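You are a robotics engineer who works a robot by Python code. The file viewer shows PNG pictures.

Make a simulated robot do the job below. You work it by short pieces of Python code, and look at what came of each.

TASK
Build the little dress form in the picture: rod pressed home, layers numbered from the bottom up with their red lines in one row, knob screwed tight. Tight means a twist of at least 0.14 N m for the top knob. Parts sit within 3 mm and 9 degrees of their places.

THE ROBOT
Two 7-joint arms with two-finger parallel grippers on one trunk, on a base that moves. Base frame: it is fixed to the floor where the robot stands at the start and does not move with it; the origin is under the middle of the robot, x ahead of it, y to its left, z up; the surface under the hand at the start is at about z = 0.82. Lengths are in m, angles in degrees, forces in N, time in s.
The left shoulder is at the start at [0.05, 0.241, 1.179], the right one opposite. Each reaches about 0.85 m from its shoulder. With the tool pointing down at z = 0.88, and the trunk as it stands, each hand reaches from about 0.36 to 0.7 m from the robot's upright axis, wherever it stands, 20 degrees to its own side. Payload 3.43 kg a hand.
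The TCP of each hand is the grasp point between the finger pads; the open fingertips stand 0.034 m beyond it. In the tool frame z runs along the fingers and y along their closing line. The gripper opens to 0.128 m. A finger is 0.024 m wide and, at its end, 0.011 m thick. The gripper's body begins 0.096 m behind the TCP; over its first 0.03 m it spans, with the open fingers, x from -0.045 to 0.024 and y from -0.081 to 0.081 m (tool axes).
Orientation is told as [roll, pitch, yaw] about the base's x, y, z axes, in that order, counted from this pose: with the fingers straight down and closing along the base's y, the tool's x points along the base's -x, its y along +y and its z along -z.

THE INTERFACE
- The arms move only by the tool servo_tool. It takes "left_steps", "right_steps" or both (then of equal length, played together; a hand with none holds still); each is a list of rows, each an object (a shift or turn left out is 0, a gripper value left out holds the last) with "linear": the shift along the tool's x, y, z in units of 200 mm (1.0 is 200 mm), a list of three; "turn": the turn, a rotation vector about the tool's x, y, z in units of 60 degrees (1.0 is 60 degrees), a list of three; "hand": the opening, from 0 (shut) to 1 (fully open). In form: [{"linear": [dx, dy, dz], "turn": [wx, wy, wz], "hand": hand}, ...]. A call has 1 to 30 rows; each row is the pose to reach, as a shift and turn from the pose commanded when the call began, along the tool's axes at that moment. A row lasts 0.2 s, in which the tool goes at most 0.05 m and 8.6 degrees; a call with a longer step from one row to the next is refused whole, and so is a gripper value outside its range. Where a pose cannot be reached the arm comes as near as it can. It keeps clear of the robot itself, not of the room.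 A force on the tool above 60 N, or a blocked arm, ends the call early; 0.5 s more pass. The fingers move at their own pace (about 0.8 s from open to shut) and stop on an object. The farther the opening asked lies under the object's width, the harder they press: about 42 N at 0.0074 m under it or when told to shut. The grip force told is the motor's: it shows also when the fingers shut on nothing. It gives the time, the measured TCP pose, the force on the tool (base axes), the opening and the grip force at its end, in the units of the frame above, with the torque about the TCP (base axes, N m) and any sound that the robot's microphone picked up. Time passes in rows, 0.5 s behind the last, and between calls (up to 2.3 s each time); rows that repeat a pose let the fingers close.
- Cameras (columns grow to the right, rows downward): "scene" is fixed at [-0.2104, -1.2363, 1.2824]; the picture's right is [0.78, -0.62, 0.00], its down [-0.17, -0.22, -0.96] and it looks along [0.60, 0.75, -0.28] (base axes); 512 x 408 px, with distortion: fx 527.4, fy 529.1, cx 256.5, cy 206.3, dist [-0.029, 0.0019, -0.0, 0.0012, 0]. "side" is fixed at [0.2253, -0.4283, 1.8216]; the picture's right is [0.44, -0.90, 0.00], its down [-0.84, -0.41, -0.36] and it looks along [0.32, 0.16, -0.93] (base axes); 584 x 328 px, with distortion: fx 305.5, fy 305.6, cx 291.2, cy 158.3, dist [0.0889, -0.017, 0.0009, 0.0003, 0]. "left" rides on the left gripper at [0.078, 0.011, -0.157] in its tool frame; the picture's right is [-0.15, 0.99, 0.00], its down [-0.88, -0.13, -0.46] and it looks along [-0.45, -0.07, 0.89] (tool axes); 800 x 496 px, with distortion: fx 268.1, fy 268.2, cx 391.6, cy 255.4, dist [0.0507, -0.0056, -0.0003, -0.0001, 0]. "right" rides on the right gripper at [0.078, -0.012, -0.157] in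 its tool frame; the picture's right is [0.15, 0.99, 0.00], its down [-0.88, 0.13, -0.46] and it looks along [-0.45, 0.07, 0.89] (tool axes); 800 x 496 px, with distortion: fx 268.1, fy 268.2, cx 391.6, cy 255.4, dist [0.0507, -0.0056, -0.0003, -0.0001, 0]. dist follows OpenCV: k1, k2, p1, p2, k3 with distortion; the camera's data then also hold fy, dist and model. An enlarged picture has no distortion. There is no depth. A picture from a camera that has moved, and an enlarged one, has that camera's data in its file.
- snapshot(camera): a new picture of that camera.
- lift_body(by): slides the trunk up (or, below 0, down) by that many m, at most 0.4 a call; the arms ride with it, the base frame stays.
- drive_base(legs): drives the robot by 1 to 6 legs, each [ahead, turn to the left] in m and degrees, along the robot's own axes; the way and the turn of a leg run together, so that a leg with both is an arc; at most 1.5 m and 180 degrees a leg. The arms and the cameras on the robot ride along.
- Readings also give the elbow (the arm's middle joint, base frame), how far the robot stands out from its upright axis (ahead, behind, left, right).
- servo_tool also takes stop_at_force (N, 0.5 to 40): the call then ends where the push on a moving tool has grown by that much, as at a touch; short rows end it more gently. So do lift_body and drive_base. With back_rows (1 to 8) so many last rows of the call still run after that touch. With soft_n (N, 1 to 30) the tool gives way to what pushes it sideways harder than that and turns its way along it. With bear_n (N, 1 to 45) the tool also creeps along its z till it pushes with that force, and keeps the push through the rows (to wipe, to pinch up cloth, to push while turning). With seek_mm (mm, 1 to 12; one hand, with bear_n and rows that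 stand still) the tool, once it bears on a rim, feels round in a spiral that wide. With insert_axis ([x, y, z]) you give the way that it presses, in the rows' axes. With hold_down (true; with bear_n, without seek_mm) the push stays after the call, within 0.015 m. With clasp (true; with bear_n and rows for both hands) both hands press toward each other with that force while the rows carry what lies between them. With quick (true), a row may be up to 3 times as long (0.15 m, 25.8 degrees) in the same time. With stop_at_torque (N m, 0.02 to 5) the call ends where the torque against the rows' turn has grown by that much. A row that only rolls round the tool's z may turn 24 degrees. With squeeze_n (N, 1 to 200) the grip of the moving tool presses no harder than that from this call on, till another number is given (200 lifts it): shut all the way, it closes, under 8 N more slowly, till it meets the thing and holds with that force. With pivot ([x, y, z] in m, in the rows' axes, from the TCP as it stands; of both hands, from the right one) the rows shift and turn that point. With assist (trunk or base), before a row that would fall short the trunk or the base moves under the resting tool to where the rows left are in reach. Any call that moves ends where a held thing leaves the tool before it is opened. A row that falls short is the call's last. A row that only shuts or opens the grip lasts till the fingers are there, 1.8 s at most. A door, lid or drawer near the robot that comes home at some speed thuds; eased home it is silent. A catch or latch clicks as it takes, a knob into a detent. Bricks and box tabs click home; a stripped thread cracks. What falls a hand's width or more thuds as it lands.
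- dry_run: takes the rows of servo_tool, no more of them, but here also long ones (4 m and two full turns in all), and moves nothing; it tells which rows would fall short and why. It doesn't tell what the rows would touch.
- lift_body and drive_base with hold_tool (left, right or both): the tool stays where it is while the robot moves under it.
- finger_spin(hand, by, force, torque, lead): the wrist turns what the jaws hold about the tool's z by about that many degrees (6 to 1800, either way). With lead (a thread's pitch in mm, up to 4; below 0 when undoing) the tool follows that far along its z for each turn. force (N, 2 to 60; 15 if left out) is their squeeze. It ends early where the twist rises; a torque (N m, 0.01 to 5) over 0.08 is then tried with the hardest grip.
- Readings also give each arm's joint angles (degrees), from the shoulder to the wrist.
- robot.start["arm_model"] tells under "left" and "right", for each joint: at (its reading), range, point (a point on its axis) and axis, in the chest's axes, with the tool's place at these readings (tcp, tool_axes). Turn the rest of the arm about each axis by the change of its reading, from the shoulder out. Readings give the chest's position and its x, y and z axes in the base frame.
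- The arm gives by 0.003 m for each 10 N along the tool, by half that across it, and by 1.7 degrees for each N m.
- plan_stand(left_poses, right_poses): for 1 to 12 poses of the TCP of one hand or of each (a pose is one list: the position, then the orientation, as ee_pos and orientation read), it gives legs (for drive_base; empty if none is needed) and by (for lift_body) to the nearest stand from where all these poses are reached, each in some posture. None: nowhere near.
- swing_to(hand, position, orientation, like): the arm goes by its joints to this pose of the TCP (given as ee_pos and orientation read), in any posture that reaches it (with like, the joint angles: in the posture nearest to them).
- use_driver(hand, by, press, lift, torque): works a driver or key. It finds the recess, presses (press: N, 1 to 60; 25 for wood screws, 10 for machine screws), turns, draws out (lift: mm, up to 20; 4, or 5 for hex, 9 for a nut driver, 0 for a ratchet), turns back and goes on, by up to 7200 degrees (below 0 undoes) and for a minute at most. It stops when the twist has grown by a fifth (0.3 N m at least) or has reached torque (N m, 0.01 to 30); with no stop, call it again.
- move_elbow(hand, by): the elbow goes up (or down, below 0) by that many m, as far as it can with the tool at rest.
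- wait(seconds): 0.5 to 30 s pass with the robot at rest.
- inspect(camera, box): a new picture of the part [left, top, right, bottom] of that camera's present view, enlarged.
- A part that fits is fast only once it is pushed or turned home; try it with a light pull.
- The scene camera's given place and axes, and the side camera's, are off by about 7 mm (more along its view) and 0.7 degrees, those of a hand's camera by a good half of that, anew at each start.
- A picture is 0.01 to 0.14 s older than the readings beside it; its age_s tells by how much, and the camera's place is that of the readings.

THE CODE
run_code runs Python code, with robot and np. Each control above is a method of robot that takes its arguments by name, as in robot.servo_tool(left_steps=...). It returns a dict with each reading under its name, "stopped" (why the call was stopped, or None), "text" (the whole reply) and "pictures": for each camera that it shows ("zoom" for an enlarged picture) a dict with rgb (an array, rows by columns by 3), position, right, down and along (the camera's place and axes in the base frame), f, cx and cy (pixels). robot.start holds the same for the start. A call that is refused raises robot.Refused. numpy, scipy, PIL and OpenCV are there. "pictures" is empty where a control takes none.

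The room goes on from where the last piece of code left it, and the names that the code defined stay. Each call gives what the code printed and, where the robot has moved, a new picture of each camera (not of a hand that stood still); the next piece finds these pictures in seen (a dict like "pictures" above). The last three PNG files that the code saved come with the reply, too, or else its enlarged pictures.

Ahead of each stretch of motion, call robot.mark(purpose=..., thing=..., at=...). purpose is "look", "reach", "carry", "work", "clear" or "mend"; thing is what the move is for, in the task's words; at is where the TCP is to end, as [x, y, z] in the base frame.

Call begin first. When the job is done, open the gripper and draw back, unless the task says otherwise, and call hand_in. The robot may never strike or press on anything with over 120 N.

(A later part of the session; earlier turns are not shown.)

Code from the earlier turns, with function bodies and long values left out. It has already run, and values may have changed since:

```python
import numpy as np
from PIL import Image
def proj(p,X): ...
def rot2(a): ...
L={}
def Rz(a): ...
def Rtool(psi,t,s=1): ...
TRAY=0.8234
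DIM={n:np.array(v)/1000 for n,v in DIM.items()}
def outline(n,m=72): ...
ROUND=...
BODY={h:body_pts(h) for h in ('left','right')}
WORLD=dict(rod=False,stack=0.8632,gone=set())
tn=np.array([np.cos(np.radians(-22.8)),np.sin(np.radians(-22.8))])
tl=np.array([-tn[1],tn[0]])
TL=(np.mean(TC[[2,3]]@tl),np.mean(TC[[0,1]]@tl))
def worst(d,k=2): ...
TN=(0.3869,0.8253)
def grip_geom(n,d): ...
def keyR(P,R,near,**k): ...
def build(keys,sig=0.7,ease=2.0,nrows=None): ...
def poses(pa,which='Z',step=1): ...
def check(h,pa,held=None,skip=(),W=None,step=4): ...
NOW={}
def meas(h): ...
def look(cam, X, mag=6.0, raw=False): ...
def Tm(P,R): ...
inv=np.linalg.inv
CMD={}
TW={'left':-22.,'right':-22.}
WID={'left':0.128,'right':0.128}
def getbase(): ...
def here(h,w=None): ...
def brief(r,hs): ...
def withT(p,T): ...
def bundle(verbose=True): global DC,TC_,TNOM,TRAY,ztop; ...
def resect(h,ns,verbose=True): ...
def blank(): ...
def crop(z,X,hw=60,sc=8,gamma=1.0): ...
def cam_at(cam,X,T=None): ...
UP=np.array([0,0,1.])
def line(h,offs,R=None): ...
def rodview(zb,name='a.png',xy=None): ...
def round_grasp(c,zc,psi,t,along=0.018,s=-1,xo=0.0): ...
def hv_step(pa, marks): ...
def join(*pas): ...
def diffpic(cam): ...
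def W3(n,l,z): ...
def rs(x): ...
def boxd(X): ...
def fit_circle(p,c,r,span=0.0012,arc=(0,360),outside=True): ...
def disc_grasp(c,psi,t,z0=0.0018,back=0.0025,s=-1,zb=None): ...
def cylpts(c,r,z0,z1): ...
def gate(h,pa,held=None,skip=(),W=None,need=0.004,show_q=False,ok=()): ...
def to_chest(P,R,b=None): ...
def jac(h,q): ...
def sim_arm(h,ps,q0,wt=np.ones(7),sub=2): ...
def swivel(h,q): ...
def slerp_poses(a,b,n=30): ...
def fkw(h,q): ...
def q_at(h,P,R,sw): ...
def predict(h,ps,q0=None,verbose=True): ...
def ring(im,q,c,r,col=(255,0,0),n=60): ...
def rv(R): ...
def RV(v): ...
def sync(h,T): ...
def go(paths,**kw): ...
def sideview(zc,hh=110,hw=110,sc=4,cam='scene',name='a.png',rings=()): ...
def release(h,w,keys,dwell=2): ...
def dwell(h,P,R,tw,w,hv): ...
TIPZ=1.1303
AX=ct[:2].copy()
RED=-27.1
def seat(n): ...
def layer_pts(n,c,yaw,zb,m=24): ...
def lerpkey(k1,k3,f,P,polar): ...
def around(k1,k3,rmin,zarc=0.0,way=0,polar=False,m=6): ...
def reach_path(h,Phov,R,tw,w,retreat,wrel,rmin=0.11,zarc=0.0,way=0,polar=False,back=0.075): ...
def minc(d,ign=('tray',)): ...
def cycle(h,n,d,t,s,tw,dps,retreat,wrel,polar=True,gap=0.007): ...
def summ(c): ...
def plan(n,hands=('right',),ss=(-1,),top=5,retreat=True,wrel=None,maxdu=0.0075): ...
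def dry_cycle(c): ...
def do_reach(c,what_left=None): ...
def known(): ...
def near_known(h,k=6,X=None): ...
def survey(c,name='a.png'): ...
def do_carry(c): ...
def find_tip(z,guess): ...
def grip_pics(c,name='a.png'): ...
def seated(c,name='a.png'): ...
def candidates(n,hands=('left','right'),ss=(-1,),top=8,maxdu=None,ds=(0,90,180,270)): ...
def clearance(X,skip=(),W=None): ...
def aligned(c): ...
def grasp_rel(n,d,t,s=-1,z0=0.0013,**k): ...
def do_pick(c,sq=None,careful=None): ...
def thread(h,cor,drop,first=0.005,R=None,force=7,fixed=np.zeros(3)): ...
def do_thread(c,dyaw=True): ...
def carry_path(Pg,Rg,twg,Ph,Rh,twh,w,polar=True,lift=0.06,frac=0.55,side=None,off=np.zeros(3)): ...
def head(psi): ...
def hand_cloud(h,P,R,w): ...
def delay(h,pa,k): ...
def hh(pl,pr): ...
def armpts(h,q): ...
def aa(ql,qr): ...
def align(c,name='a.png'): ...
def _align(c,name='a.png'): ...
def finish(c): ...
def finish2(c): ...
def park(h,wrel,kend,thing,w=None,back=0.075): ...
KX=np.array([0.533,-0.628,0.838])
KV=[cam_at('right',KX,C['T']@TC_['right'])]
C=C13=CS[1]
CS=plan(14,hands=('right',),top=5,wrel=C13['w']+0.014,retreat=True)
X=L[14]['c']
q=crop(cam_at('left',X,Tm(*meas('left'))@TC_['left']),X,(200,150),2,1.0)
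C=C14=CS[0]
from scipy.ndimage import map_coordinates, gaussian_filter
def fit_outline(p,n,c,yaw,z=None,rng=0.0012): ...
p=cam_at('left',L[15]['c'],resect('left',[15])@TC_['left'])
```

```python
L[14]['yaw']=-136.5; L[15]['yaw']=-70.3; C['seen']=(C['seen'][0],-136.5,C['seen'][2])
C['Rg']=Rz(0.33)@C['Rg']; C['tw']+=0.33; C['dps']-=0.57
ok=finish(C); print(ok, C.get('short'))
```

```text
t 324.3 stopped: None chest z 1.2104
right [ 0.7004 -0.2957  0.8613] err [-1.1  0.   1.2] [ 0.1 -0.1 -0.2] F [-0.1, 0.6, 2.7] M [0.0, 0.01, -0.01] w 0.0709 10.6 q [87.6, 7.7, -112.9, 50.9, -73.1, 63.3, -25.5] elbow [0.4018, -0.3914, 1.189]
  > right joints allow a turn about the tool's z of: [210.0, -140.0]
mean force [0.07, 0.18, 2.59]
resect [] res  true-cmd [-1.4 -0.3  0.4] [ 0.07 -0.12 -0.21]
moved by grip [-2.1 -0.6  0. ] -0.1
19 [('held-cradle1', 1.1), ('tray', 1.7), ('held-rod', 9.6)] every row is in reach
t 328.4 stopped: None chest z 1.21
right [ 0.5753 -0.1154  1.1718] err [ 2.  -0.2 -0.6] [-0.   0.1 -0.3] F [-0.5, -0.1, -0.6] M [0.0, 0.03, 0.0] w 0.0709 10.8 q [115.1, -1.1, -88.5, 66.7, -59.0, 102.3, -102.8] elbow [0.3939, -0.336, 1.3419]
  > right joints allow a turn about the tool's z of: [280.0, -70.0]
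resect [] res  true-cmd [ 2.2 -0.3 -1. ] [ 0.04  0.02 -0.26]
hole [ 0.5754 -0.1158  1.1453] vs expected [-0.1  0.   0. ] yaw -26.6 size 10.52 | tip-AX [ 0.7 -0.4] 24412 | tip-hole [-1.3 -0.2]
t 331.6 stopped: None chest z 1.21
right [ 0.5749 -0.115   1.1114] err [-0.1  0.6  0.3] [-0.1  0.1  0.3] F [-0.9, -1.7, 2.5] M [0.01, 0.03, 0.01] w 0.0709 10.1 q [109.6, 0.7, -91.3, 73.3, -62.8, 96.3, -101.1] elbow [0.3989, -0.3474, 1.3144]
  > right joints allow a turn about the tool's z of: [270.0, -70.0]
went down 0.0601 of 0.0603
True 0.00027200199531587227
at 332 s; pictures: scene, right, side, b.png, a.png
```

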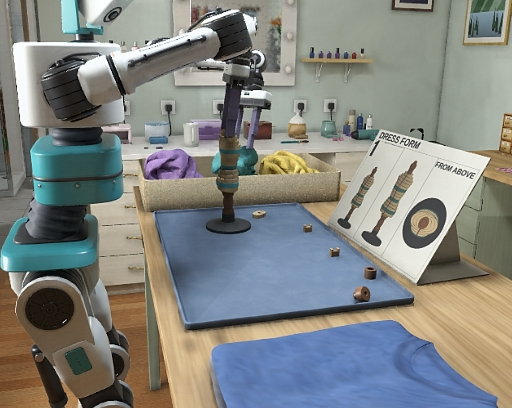

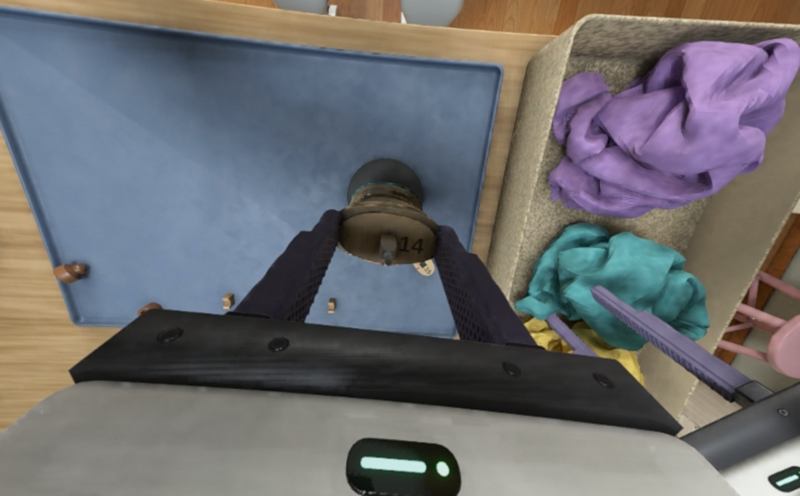

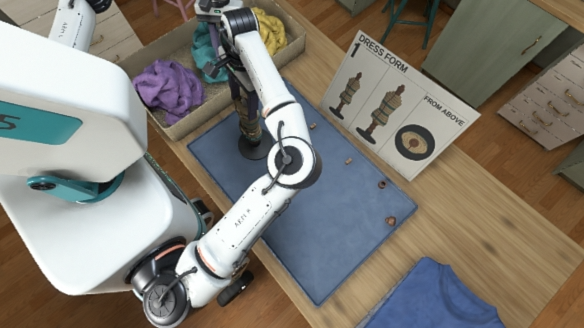

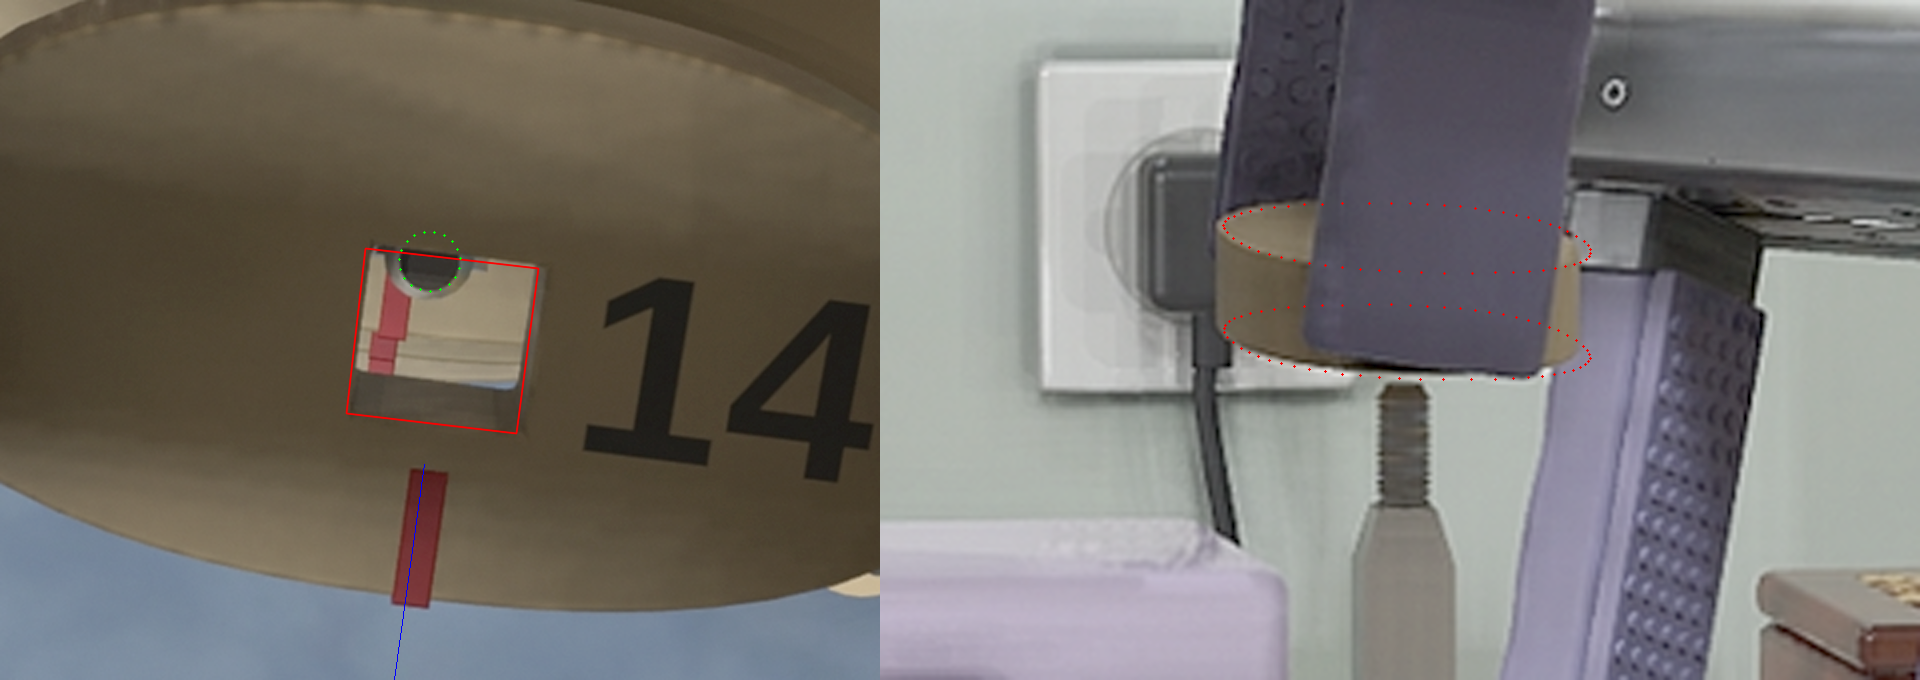

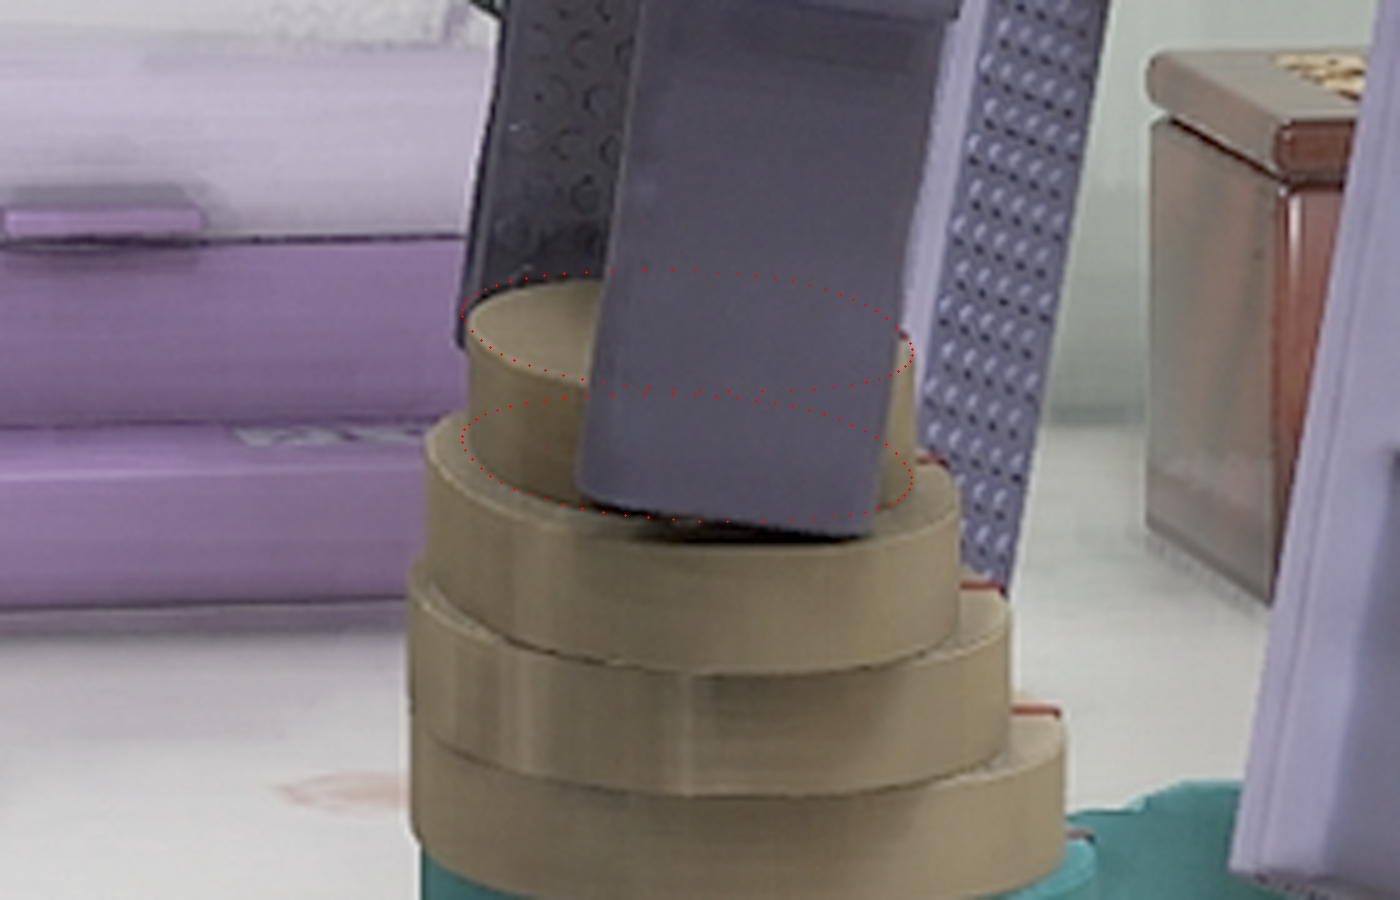

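```python
WORLD['stack']=seat(15)
print(ROUND, TN,TL, tn,tl)
```

```text
{'leg': (array([0.56735075, 0.03012839, 0.88317312]), 0.015), 'washer': (array([ 0.4734, -0.6021,  0.8328]), 0.021), 'neck': (array([ 0.6252, -0.5693,  0.8436]), 0.0128), 'knob': (array([ 0.533, -0.628,  0.856]), 0.024)} (0.3869, 0.8253) (np.float64(-0.40529280379174104), np.float64(0.26175239754371327)) [ 0.92186315 -0.38751559] [0.38751559 0.92186315]
at 332 s; pictures: none, as the robot has not moved
```

```python
NK=np.array([0.6252,-0.5693,0.8436]); NECKZ=seat(16)
def neck_cycle(psi,t,psi2,retreat=True,q0=None):
    h='right'; Pg,Rg=disc_grasp(NK,psi,t,z0=0.004,back=0.006); tw=psi-180
    a=reach_path(h,Pg+0.04*UP,Rg,tw,0.042,retreat,C14['w']+0.014,polar=True); qa,oa=predict(h,poses(a),verbose=False)
    Dz=Rz(psi2-psi); Ph=np.r_[AX,TIPZ+0.005]+Dz@(Pg-np.r_[NK[:2],TRAY]); Rh=Dz@Rg; held=(cylpts(NK,0.0128,TRAY,NK[2])-Pg)@Rg
    b=carry_path(Pg,Rg,tw,Ph,Rh,psi2-180,0.0256,True); qb,ob=predict(h,[(Pg,Rg)]+poses(b)+[(Ph-0.04*UP,Rh)],qa[-1],verbose=False)
    ca=check(h,a,W=WORLD,step=8); cb=check(h,b,held,('neck',),dict(WORLD,stack=seat(16)),step=8)
    print(psi,t,psi2,len(a['Z']),len(b['Z']),'m',oa['margin'],oa['joint'],ob['margin'],ob['joint'],oa['q'],ob['q'],worst(ca,3),worst(cb,4))
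    return dict(h=h,n='neck',Pg=Pg,Rg=Rg,tw=tw,a=a,b=b,Ph=Ph,Rh=Rh,held=held,dps=psi2-psi,w=0.0256,wo=0.042)
for psi,t,psi2 in ((153,15,100),(153,20,100),(130,20,100),(110,20,90),(90,20,90),(180,20,120)): neck_cycle(psi,t,psi2)
CL=plan(15,hands=('left',),top=3,retreat=False)
```

```text
153 15 100 18 17 m -509 4 -1017 4 [100, -420, -49, -507, 162, 106, -508] [271, -832, 242, 1161, 468, -232, -487] [('stack', 0.5), ('neck', 25.5), ('rod', 35.3)] [('tray', 4.0), ('held-rod', 6.6), ('rod', 10.4), ('held-rim', 15.5)]
153 20 100 18 17 m -2078 6 -3240 6 [-962, 1792, -260, 514, -37, -2193, 26] [-52, 2691, -1015, 81, -572, -3312, 114] [('stack', 0.5), ('neck', 25.5), ('rod', 35.3)] [('tray', 4.0), ('held-rod', 6.6), ('rod', 10.4), ('held-rim', 15.5)]
130 20 100 18 17 m -128 4 -1290 5 [78, -9, -107, -43, -64, 112, -183] [634, 178, 656, -66, 1361, 616, 488] [('stack', 0.5), ('neck', 25.5), ('rim', 32.5)] [('tray', 4.0), ('held-rod', 6.6), ('rim', 8.9), ('rod', 10.4)]
110 20 90 18 17 m -1211 4 -2491 3 [-43, 760, -710, 1355, -551, -144, 1027] [270, 2048, -2637, -274, -1328, -231, 961] [('stack', 0.5), ('neck', 25.5), ('rim', 31.4)] [('tray', 4.0), ('rim', 4.6), ('held-rod', 6.6), ('rod', 10.4)]
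90 20 90 18 17 m -59 4 -4033 1 [72, -10, -106, -57, -53, 110, -154] [2226, -54, -1778, -3154, 682, 217, -1724] [('stack', 0.5), ('neck', 25.5), ('rim', 31.4)] [('rim', 3.1), ('tray', 4.0), ('held-rod', 6.6), ('rod', 10.4)]
180 20 120 18 17 m -2517 5 -3555 5 [858, -420, -1486, 771, -2681, 863, -1337] [-2958, -1557, -2980, 792, -3317, -849, -325] [('stack', 0.5), ('neck', 25.5), ('rim', 33.1)] [('tray', 4.0), ('held-rod', 6.6), ('rim', 10.2), ('rod', 10.4)]
0 28.8 left d270 t8 s-1 tw20 dps43 pol1 rows 8+13 | reach m23 j6 clr 18 rod 0.160| fing 45.1 | carry m24 j6 rod 0.160 [('held-rod', 7.6), ('rod', 9.1)]| down [('rod', 12.5)] sw 115 q [126, 26, -108, 101, -55, 77, -28]
1 27.8 left d270 t15 s-1 tw20 dps43 pol1 rows 8+13 | reach m23 j6 clr 24 rod 0.186| fing 44.1 | carry m26 j6 rod 0.185 [('held-rod', 7.6), ('rod', 9.1)]| down [('rod', 12.5)] sw 112 q [125, 31, -108, 103, -53, 73, -30]
2 24.8 left d0 t8 s-1 tw110 dps43 pol1 rows 14+13 | reach m21 j3 clr 24 rod 0.129| fing 32.2 | carry m20 j3 rod 0.129 [('held-rod', 7.6), ('rod', 17.9)]| down [('rod', 23.0)] sw 131 q [138, 19, -118, 105, -55, 71, 66]
at 332 s; pictures: none, as the robot has not moved
```

```python
for psi,t,psi2 in ((20,22,50),(0,22,40),(-20,22,30),(-40,22,20),(-60,22,0),(-90,22,-10),(20,30,50),(0,30,40),(40,30,60)): neck_cycle(psi,t,psi2)
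```

```text
20 22 50 24 17 m 12 6 39 6 [89, 47, -107, 62, -69, 56, -34] [120, 20, -97, 101, -65, 66, 8] [('stack', 0.5), ('neck', 25.5), ('rim', 33.3)] [('rim', 0.5), ('tray', 4.0), ('held-rod', 6.6), ('rod', 10.4)]
0 22 40 26 17 m 11 6 33 3 [94, 49, -113, 71, -80, 49, -2] [122, 19, -98, 104, -68, 65, 21] [('stack', 0.5), ('neck', 25.5), ('rod', 35.3)] [('tray', 4.0), ('rim', 4.2), ('held-rod', 6.6), ('rod', 10.5)]
-20 22 30 29 17 m 12 6 27 3 [98, 46, -119, 76, -90, 49, 30] [124, 17, -99, 105, -70, 65, 34] [('stack', 0.5), ('neck', 25.5), ('rod', 35.3)] [('tray', 4.0), ('held-rod', 6.6), ('rod', 10.5), ('rim', 11.0)]
-40 22 20 31 17 m 11 6 22 3 [100, 41, -124, 77, -96, 52, 58] [126, 15, -100, 106, -72, 66, 47] [('stack', 0.5), ('neck', 25.5), ('rod', 35.3)] [('tray', 4.0), ('rim', 5.8), ('held-rod', 6.6), ('rod', 10.6)]
-60 22 0 34 17 m 11 6 20 3 [101, 35, -127, 73, -95, 58, 80] [129, 10, -101, 105, -74, 70, 71] [('stack', 0.5), ('neck', 25.5), ('rim', 34.3)] [('rim', 1.1), ('tray', 4.0), ('held-rod', 6.6), ('rod', 10.7)]
-90 22 -10 38 17 m 11 6 17 3 [98, 24, -129, 58, -86, 68, 102] [131, 7, -102, 103, -73, 72, 81] [('stack', 0.5), ('neck', 25.5), ('rim', 31.4)] [('rim', 0.4), ('tray', 4.0), ('held-rod', 6.6), ('rod', 10.8)]
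20 30 50 24 17 m 11 6 35 4 [86, 53, -104, 67, -66, 48, -39] [118, 26, -97, 109, -69, 58, 10] [('stack', 0.5), ('neck', 25.5), ('rim', 33.3)] [('rim', 3.7), ('tray', 4.0), ('held-rod', 6.6), ('rod', 10.4)]
0 30 40 27 17 m 11 6 32 4 [92, 55, -113, 79, -85, 40, 1] [121, 25, -98, 112, -74, 57, 25] [('stack', 0.5), ('neck', 25.5), ('rod', 35.3)] [('tray', 4.0), ('rim', 6.5), ('held-rod', 6.6), ('rod', 10.5)]
40 30 60 22 17 m 11 6 39 4 [82, 46, -97, 48, -57, 64, -70] [115, 26, -95, 105, -64, 60, -6] [('stack', 0.5), ('neck', 25.5), ('rim', 31.5)] [('rim', 2.4), ('tray', 4.0), ('held-rod', 6.6), ('rod', 10.4)]
at 332 s; pictures: none, as the robot has not moved
```

```python
CN=neck_cycle(-20,24,45); C15=CL[1]; C15['wo']=WID['left']; print(C15['wo'],C15['w']); C15['a']['hv']=[None]*len(C15['a']['Z'])
al=delay('left',C15['a'],len(CN['a']['Z'])-len(C15['a']['Z']))
print(hh(poses(al),poses(CN['a']))); ql,_=predict('left',poses(al)); qr,_=predict('right',poses(CN['a'])); print(min(aa(a,b) for a,b in zip(ql,qr)))
print(go({'left':al,'right':CN['a']},dry=True)); print(CN['a']['hv'])
print(worst(check('right',dict(CN['a'],Y=CN['a']['Y'][20:]),W=WORLD,step=3),6), worst(check('left',C15['a'],W=WORLD,step=3),4))
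print(np.round(CN['a']['Z'][:10],3))
```

```text
-20 24 45 29 17 m 12 6 26 3 [98, 48, -120, 79, -93, 47, 33] [121, 21, -98, 105, -67, 63, 15] [('stack', 0.5), ('neck', 25.5), ('rod', 35.3)] [('tray', 4.0), ('held-rod', 6.6), ('rod', 10.5), ('rim', 11.3)]
0.044 0.03
[0.134 0.134 0.134 0.134 0.136 0.154 0.175 0.19  0.205 0.222 0.242 0.264
 0.288 0.31  0.33  0.347 0.365 0.376 0.387 0.4   0.414 0.421 0.411 0.395
 0.379 0.367 0.363 0.362 0.362]
{'margin': 22, 'joint': np.int64(6), 'row': np.int64(6), 'arm_rod': np.float64(0.186), 'elbow_z': np.float64(1.21), 'sw': 109, 'q': [92, 23, -112, 67, -65, 74, -101], 'step': 4}
{'margin': 12, 'joint': np.int64(6), 'row': np.int64(5), 'arm_rod': np.float64(0.215), 'elbow_z': np.float64(1.23), 'sw': 112, 'q': [98, 48, -120, 79, -93, 47, 33], 'step': 12}
0.304
every row is in reach
[np.float64(0.6718749999999999), None, None, None, None, None, 0.328125, None, None, None, None, None, None, None, None, None, None, None, None, None, None, None, None, None, None, None, None, None, None]
[('stack', 14.4), ('neck', 25.5), ('rod', 37.6), ('rim', 42.0), ('tray', 44.0), ('knob', 58.3)] [(15, 21.4), ('box', 23.5), ('stack', 30.0), ('tray', 31.3)]
[[  0.575  -0.116   1.111   3.787   7.202 -27.496   0.   ]
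 [  0.575  -0.116   1.111   3.787   7.202 -27.496   0.   ]
 [  0.582  -0.119   1.115   3.787   7.202 -27.496   0.086]
 [  0.603  -0.13    1.128   3.79    7.202 -27.512   0.086]
 [  0.63   -0.147   1.143   3.951   7.207 -28.451   0.086]
 [  0.64   -0.169   1.141   5.164   7.163 -35.344   0.086]
 [  0.639  -0.188   1.132   6.568   6.915 -43.089   0.086]
 [  0.638  -0.207   1.122   7.997   6.411 -50.868   0.086]
 [  0.637  -0.226   1.113   9.401   5.641 -58.646   0.086]
 [  0.636  -0.244   1.103  10.731   4.601 -66.425   0.086]]
at 332 s; pictures: scene, side
```

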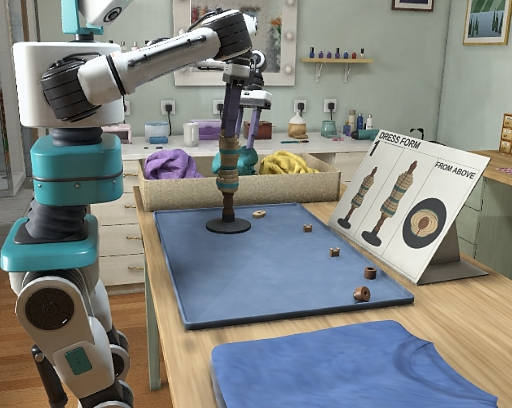

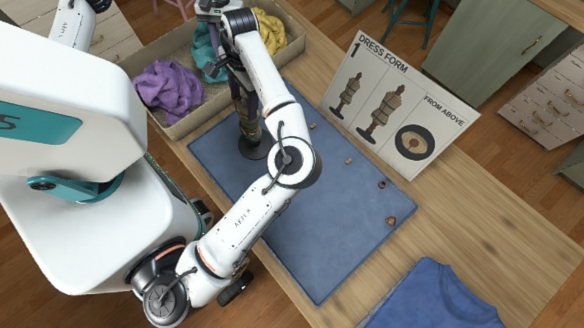

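```python
print(check('right',CN['a'],W=WORLD,step=3)['card'], BODY['right'].min(0),BODY['right'].max(0))
robot.mark(purpose='reach',thing='layer 15 (left hand) and the neck (right hand)',at=C15['Pg'].tolist())
r=go({'left':al,'right':CN['a']},squeeze_n=200)
C=C15; survey(C); print(dry_cycle(dict(C,a=line('left',[0*UP]))))
```

```text
0.06362786038828802 [-0.045 -0.066 -0.2  ] [ 0.10407683  0.066      -0.096     ]
t 338.3 stopped: None chest z 1.2113
left [ 0.7019 -0.0886  0.8904] err [-1.3  0.5 -0.3] [0.3 0.1 0.3] F [1.1, 0.2, -0.1] M [0.01, -0.03, 0.01] w 0.0442 0.1 q [90.7, 23.5, -110.4, 67.2, -65.8, 74.1, -100.0] elbow [0.6175, 0.1788, 1.2078]
right [ 0.6169 -0.5661  0.9038] err [0.  0.2 0.4] [0.1 0.4 0.2] F [-0.7, -0.2, -0.9] M [0.0, -0.03, -0.02] w 0.0416 0.1 q [98.0, 47.3, -120.7, 78.0, -92.1, 46.1, 31.8] elbow [0.248, -0.5376, 1.232]
  > left joints allow a turn about the tool's z of: [70.0, -280.0]
  > right joints allow a turn about the tool's z of: [140.0, -200.0]
resect [15] res 0.2 true-cmd [-1.2 -0.7 -1.2] [0.26 0.12 0.38]
layer 15 offset [-0.  0.  0.] dyaw 0.02 size 10.68 width 0.0442 wanted 0.044
every row is in reach
at 338 s; pictures: scene, right, left, side, a.png
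```

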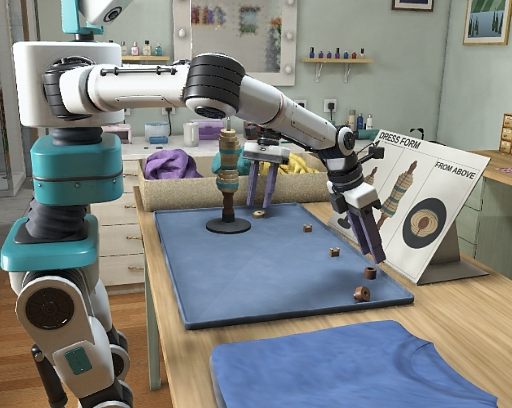

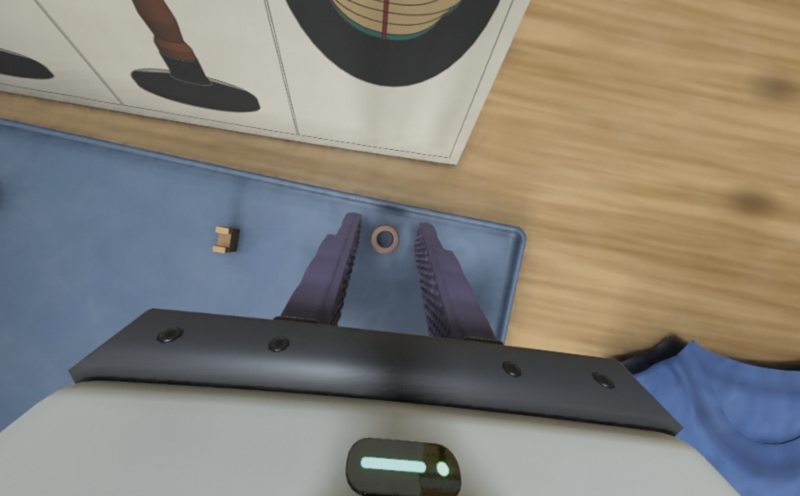

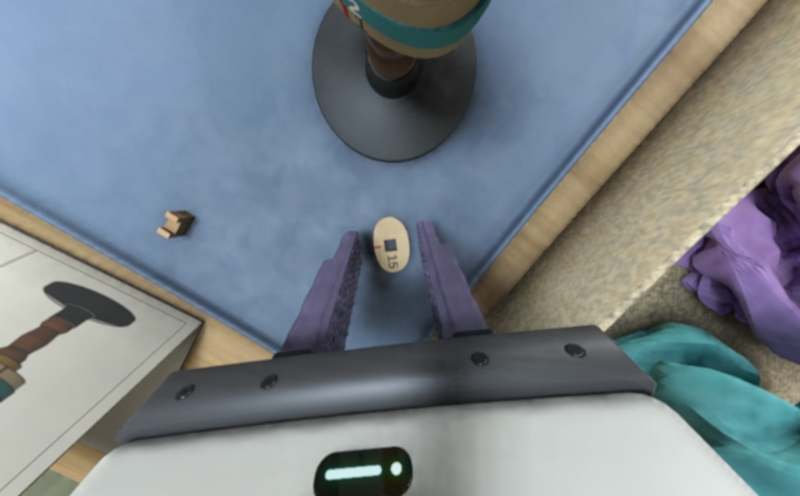

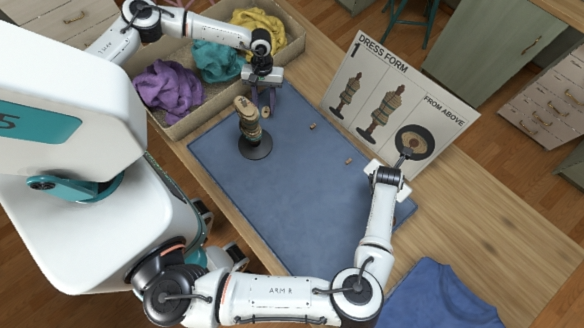

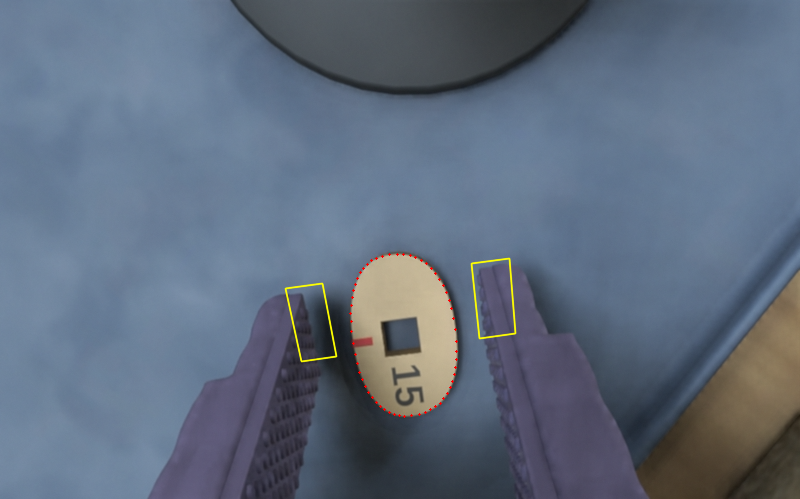

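```python
ok=finish(C); print(ok, C.get('short'))
```

```text
t 341.2 stopped: None chest z 1.2101
left [ 0.7031 -0.0872  0.8616] err [-0.1  1.9  0.9] [ 0.2  0.2 -0.2] F [-0.1, 0.0, -0.1] M [-0.01, -0.03, 0.02] w 0.029 20.1 q [89.3, 22.0, -113.8, 64.5, -63.9, 71.0, -102.9] elbow [0.6181, 0.1722, 1.1991]
  > left joints allow a turn about the tool's z of: [70.0, -280.0]
mean force [-0.04, 0.05, 0.28]
resect [] res  true-cmd [0.6 2.  0.2] [ 0.21  0.23 -0.09]
moved by grip [-0.8  1.6  0. ] -0.2
13 [('tray', 1.5), ('held-rod', 7.7), ('rod', 9.3)] every row is in reach
t 344.2 stopped: None chest z 1.2103
left [ 0.5741 -0.115   1.1734] err [-0.2 -3.2  0.6] [-0.1  0.2 -0. ] F [-1.2, -0.9, 0.5] M [0.02, 0.03, -0.03] w 0.0287 20.4 q [128.2, 30.2, -104.0, 97.3, -48.7, 79.6, -31.6] elbow [0.5654, 0.2368, 1.3768]
  > left joints allow a turn about the tool's z of: [150.0, -230.0]
resect [] res  true-cmd [-1.  -2.7  0.7] [-0.03  0.21 -0.03]
hole [ 0.5723 -0.1183  1.147 ] vs expected [-0. -0.  0.] yaw -26.8 size 10.61 | tip-AX [-0.5  0.4] 94886 | tip-hole [0.6 3.2]
t 346.9 stopped: None chest z 1.2101
left [ 0.574  -0.1121  1.125 ] err [0.5 1.1 2.5] [-0.2  0.2 -0.1] F [-0.8, 0.1, 1.5] M [0.02, -0.05, -0.01] w 0.0291 20.3 q [125.1, 31.7, -107.7, 102.7, -52.7, 72.9, -30.9] elbow [0.5721, 0.2408, 1.3634]
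  > left joints allow a turn about the tool's z of: [150.0, -230.0]
went down 0.0485 of 0.051
True 0.002465960426672263
at 347 s; pictures: scene, left, side, b.png, a.png
```

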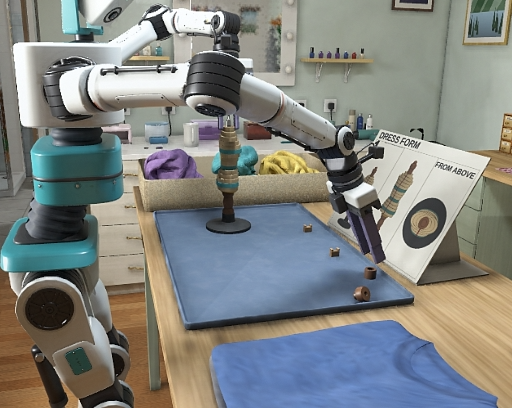

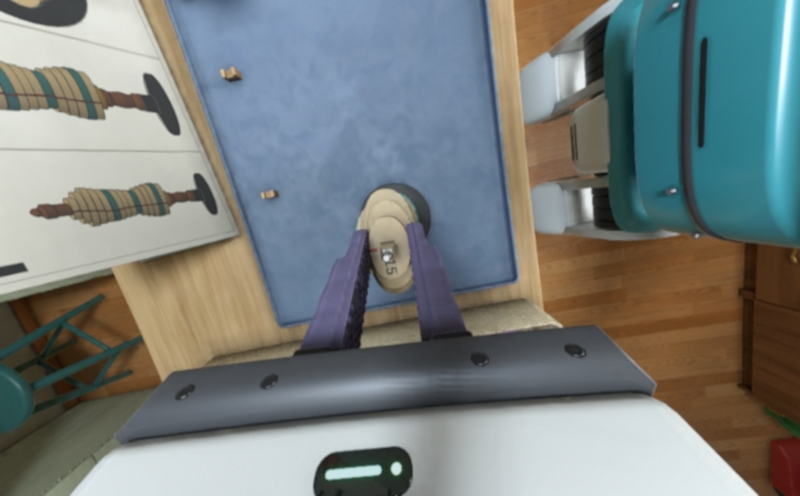

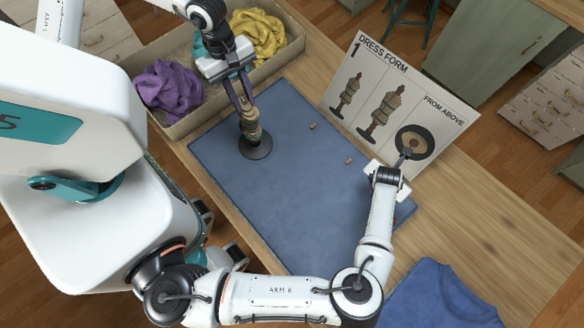

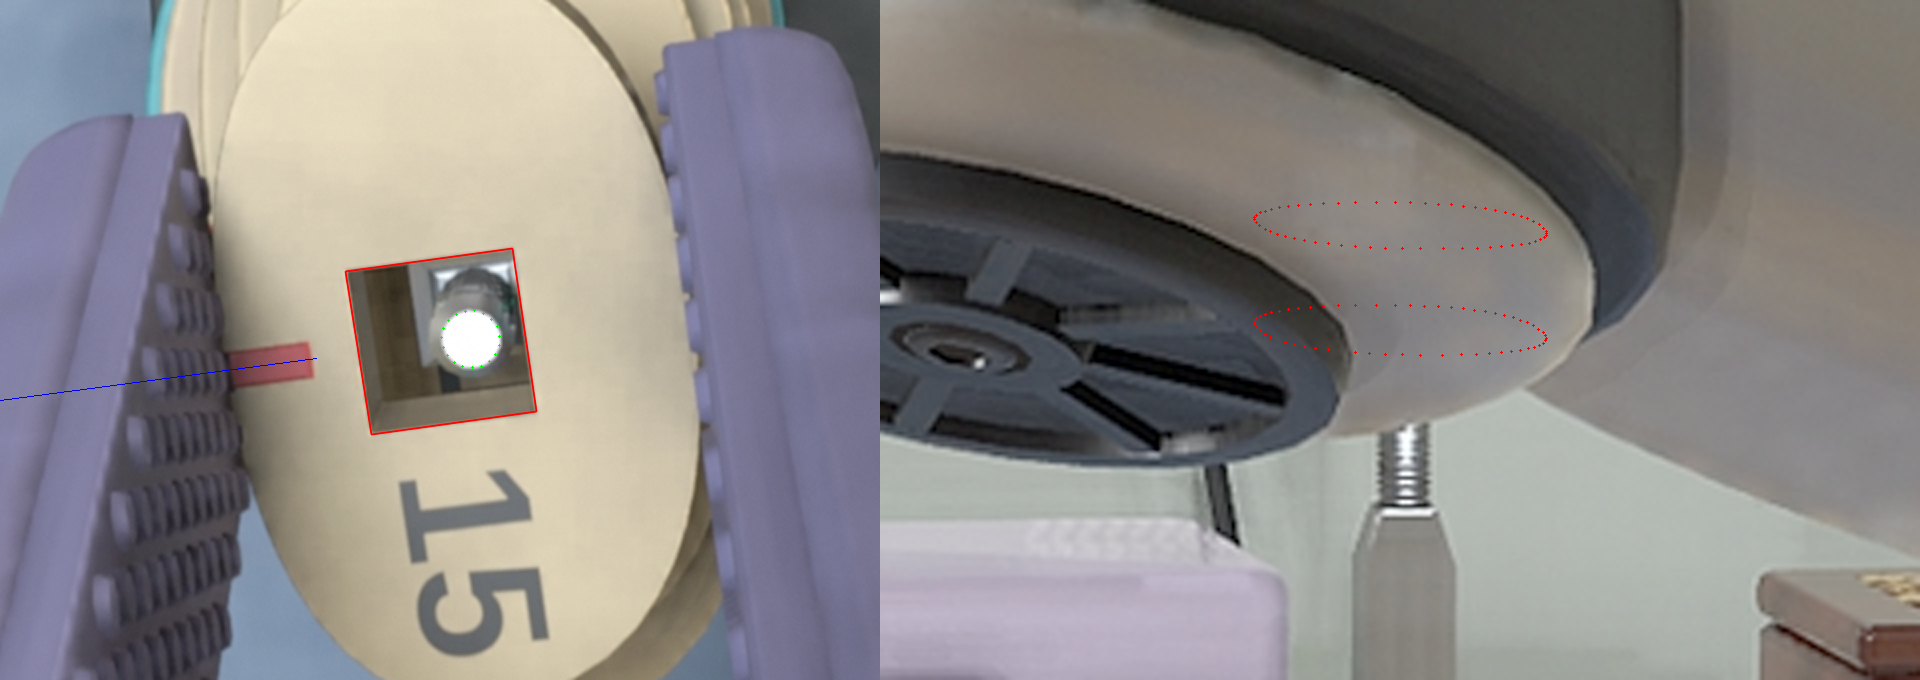

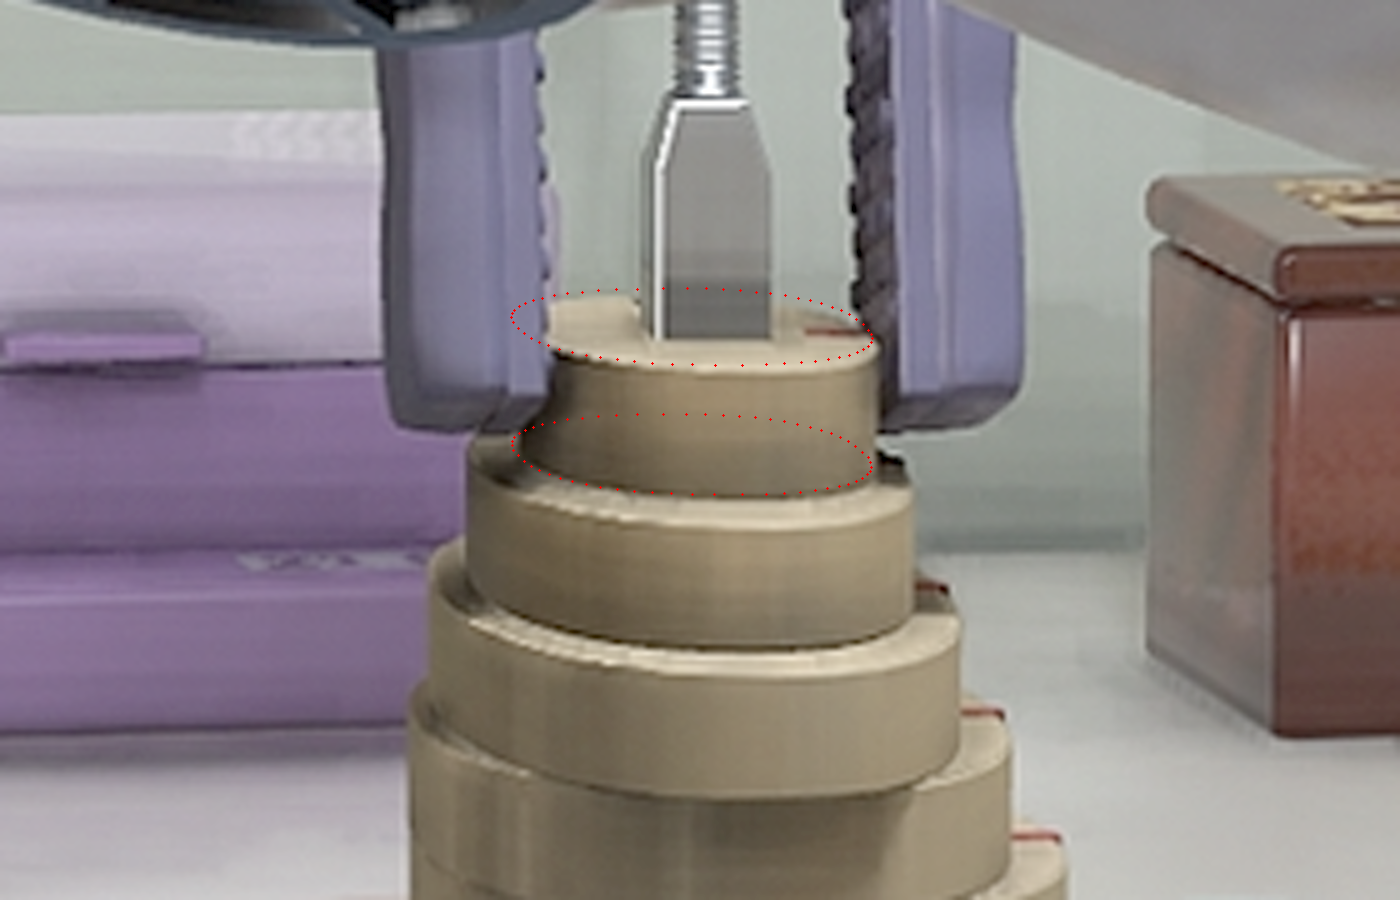

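```python
WORLD['stack']=seat(16); print({k:np.round(v,4).tolist() for k,v in DIM.items()})
def steady_pose(t,zc=None,along=0.02):
    zc=seat(11)-0.002 if zc is None else zc; R=Rtool(RED+270,t,-1)
    return np.r_[AX+0.0035*head(RED)[:2],zc]-R@np.array([0,0,along]),R
for t in (45,55,65,75):
    Ps,Rs=steady_pose(t); Pw=Ps-0.12*Rs[:,2]
    pa=release('left',0.076,[dict(here('left',0.076),P=CMD['left'][0]-0.05*head(RED+270)+0.02*UP,slow=1.3),keyR(Pw,Rs,TW['left'])])
    qs,o=predict('left',poses(pa)+[(Pw+(Ps-Pw)*f,Rs) for f in (0.33,0.66,1)]); print(t,len(pa['Z']),worst(check('left',pa,W=WORLD),3),fkw('left',qs[-1])[2][[3,5]].round(3))
h='right'; T=Tm(*meas(h)); z=cam_at(h,NK,T@TC_[h])
ci,ri,e_=fit_circle(z,NK,0.0075,span=0.002,outside=True); co,ro,e2_=fit_circle(z,NK,0.0128,span=0.002,outside=True); print(ci,ri,e_,co,ro,e2_,(ci-NK)*1000)
q=crop(z,NK,(200,150),2,0.8); im=q['rgb']; ring(im,q,ci,ri,(255,0,0),30); ring(im,q,co,ro,(0,255,0),30)
q2=crop(look('scene',NK-0.01*UP),NK-0.01*UP,(100,75),4,0.7); Image.fromarray(np.hstack([im,q2['rgb']])).save('a.png')
```

```text
{1: [0.042, 0.0255, 0.0285], 2: [0.044, 0.026, 0.033], 3: [0.042, 0.026, 0.031], 4: [0.039, 0.025, 0.027], 5: [0.035, 0.024, 0.023], 6: [0.03, 0.021, 0.02], 7: [0.032, 0.023, 0.021], 8: [0.034, 0.025, 0.022], 9: [0.036, 0.029, 0.023], 10: [0.037, 0.034, 0.024], 11: [0.038, 0.031, 0.025], 12: [0.041, 0.026, 0.025], 13: [0.045, 0.021, 0.023], 14: [0.036, 0.017, 0.02], 15: [0.024, 0.014, 0.016]}
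{'margin': 34, 'joint': np.int64(4), 'row': np.int64(11), 'arm_rod': np.float64(0.203), 'elbow_z': np.float64(1.26), 'sw': 101, 'q': [106, 52, -108, 110, -47, 50, -54], 'step': 8}
45 9 [('stack', 17.9), ('rod', 29.4), ('foot', 154.2)] [[0.581 0.332 1.261]
 [0.659 0.044 1.221]]
{'margin': 34, 'joint': np.int64(4), 'row': np.int64(13), 'arm_rod': np.float64(0.218), 'elbow_z': np.float64(1.24), 'sw': 99, 'q': [100, 56, -106, 110, -38, 46, -67], 'step': 7}
55 11 [('stack', 17.9), ('rod', 29.4), ('foot', 154.2)] [[0.575 0.35  1.236]
 [0.672 0.07  1.187]]
{'margin': 36, 'joint': np.int64(4), 'row': np.int64(14), 'arm_rod': np.float64(0.229), 'elbow_z': np.float64(1.21), 'sw': 98, 'q': [92, 59, -104, 108, -26, 45, -82], 'step': 9}
65 12 [('stack', 17.9), ('rod', 29.4), ('box', 148.2)] [[0.569 0.361 1.212]
 [0.682 0.089 1.148]]
{'margin': 37, 'joint': np.int64(4), 'row': np.int64(6), 'arm_rod': np.float64(0.229), 'elbow_z': np.float64(1.19), 'sw': 98, 'q': [84, 60, -102, 105, -13, 47, -97], 'step': 10}
75 13 [('stack', 17.9), ('rod', 29.4), ('box', 106.5)] [[0.566 0.365 1.189]
 [0.689 0.103 1.106]]
[ 0.62547547 -0.56848421  0.8436    ] 0.007489000996208784 0.021245893034347027 [ 0.6254759  -0.56845085  0.8436    ] 0.012392509008092755 0.037182837066848315 [0.27547439 0.81579424 0.        ]
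at 347 s; pictures: a.png
```

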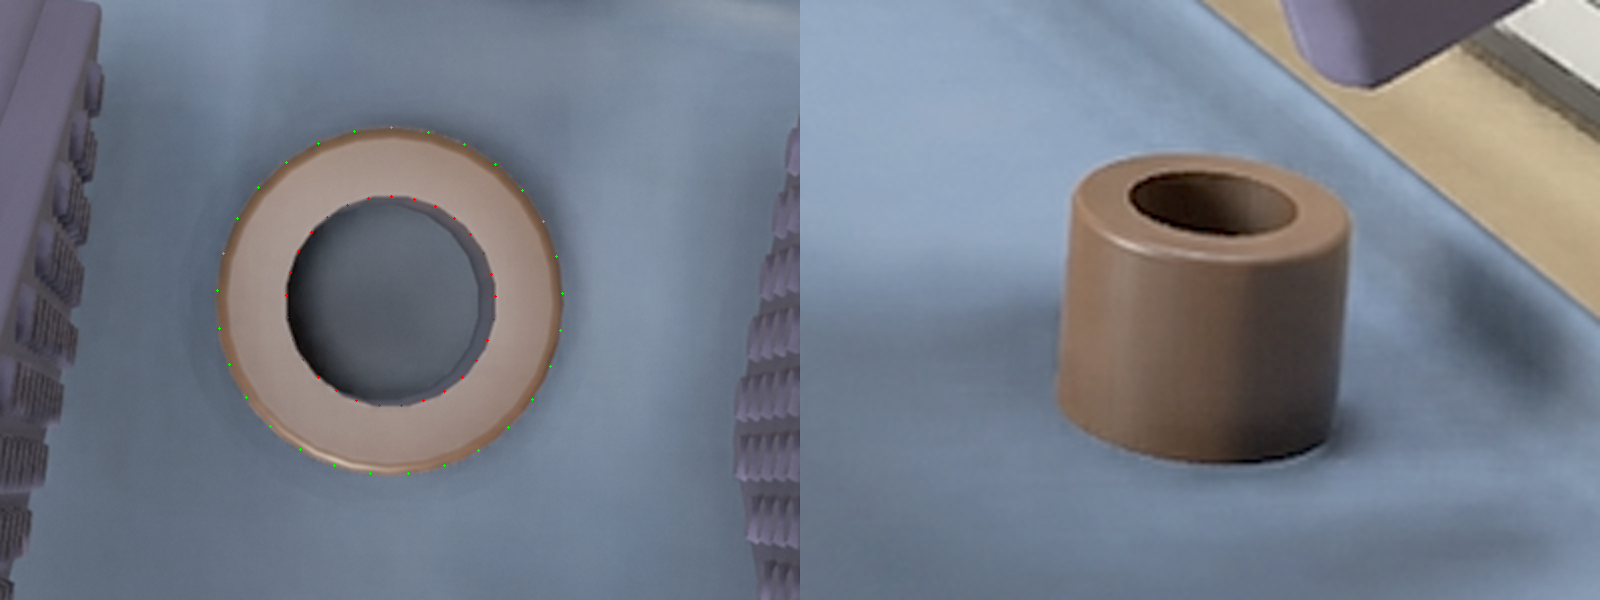

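```python
def steady_pose(t,zc=None,along=0.02):
    zc=seat(11)+0.002 if zc is None else zc; R=Rtool(RED+270,t,-1)
    return np.r_[AX+0.0045*head(RED)[:2],zc]-R@np.array([0,0,along]),R
Ps,Rs=steady_pose(65); Pw=Ps-0.12*Rs[:,2]
pa=release('left',0.078,[dict(here('left',0.078),P=CMD['left'][0]-0.05*head(RED+270)+0.02*UP,slow=1.3),keyR(Pw,Rs,TW['left'])])
assert go({'left':pa},dry=True)=='every row is in reach' and minc(check('left',pa,W=WORLD),('tray',))>0.01
robot.mark(purpose='clear',thing='layer 15',at=Pw.tolist())
r=go({'left':pa},squeeze_n=200); assert not r['stopped']
h='right'; T=Tm(*meas(h)); z=cam_at(h,NK,T@TC_[h]); ci,ri,e_=fit_circle(z,NK,0.0075,span=0.002); print((ci-NK)*1000,ri,NOW['right_width'],(T[:3,3]-CMD[h][0])*1000)
assert np.linalg.norm(ci-NK)<0.003 and abs(NOW['right_width']-0.042)<0.0015
Pg=CN['Pg']+0.5*np.r_[(ci-NK)[:2],0]; Rg=CN['Rg']
a=build([here(h),keyR(Pg+0.022*UP,Rg,CN['tw'],slow=3),keyR(Pg,Rg,CN['tw'],slow=4)],sig=0.3); a['hv']=[None]*len(a['Z'])
robot.mark(purpose='reach',thing='neck',at=Pg.tolist())
r=go({h:join(a,dwell(h,Pg,Rg,CN['tw'],0.025,[None,0,0]))},squeeze_n=20); print(r.get('right_mean force'))
WORLD['gone']|={'neck'}
Tg=Tm(*meas(h)); z=cam_at(h,NK,Tg@TC_[h]); c2,r2,e_=fit_circle(z,NK,0.0075,span=0.003); print((c2-NK)*1000,r2,e_); CN['hole']=inv(Tg)@Tm(c2,np.eye(3)); CN['Tg']=Tg
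q=crop(z,NK,(200,150),2,0.8); im=q['rgb']; ring(im,q,c2,r2,(255,0,0),30)
q2=crop(look('scene',NK-0.01*UP),NK-0.01*UP,(100,75),4,0.7); Image.fromarray(np.hstack([im,q2['rgb']])).save('a.png')
```

```text
t 350.3 stopped: None chest z 1.2096
left [ 0.6369 -0.004   1.1039] err [1.7 0.6 0.5] [-0.1  0.2  0.1] F [0.0, -0.3, 0.2] M [0.0, 0.02, -0.07] w 0.0776 0.1 q [97.1, 70.2, -100.1, 99.4, -23.7, 66.4, -82.7] elbow [0.5281, 0.4106, 1.2182]
  > left joints allow a turn about the tool's z of: [90.0, -270.0]
[0.20781819 0.74328385 0.        ] 0.0074956710211701374 0.0416 [-0.16821503  0.26747827  0.74600736]
t 354.0 stopped: None chest z 1.2096
right [ 0.6158 -0.5658  0.8641] err [-1.2  0.1  0.7] [ 0.1  0.2 -0. ] F [-0.5, 0.4, 0.8] M [0.0, 0.01, 0.04] w 0.0222 19.9 q [94.2, 45.2, -122.7, 75.6, -93.3, 41.2, 33.5] elbow [0.2609, -0.5328, 1.2158]
  > right joints allow a turn about the tool's z of: [140.0, -200.0]
[0.14, -0.02, 0.03]
[-0.80446747  0.21508072  0.        ] 0.0075204259648033855 0.0279297324828824
at 354 s; pictures: scene, right, left, side, a.png
```

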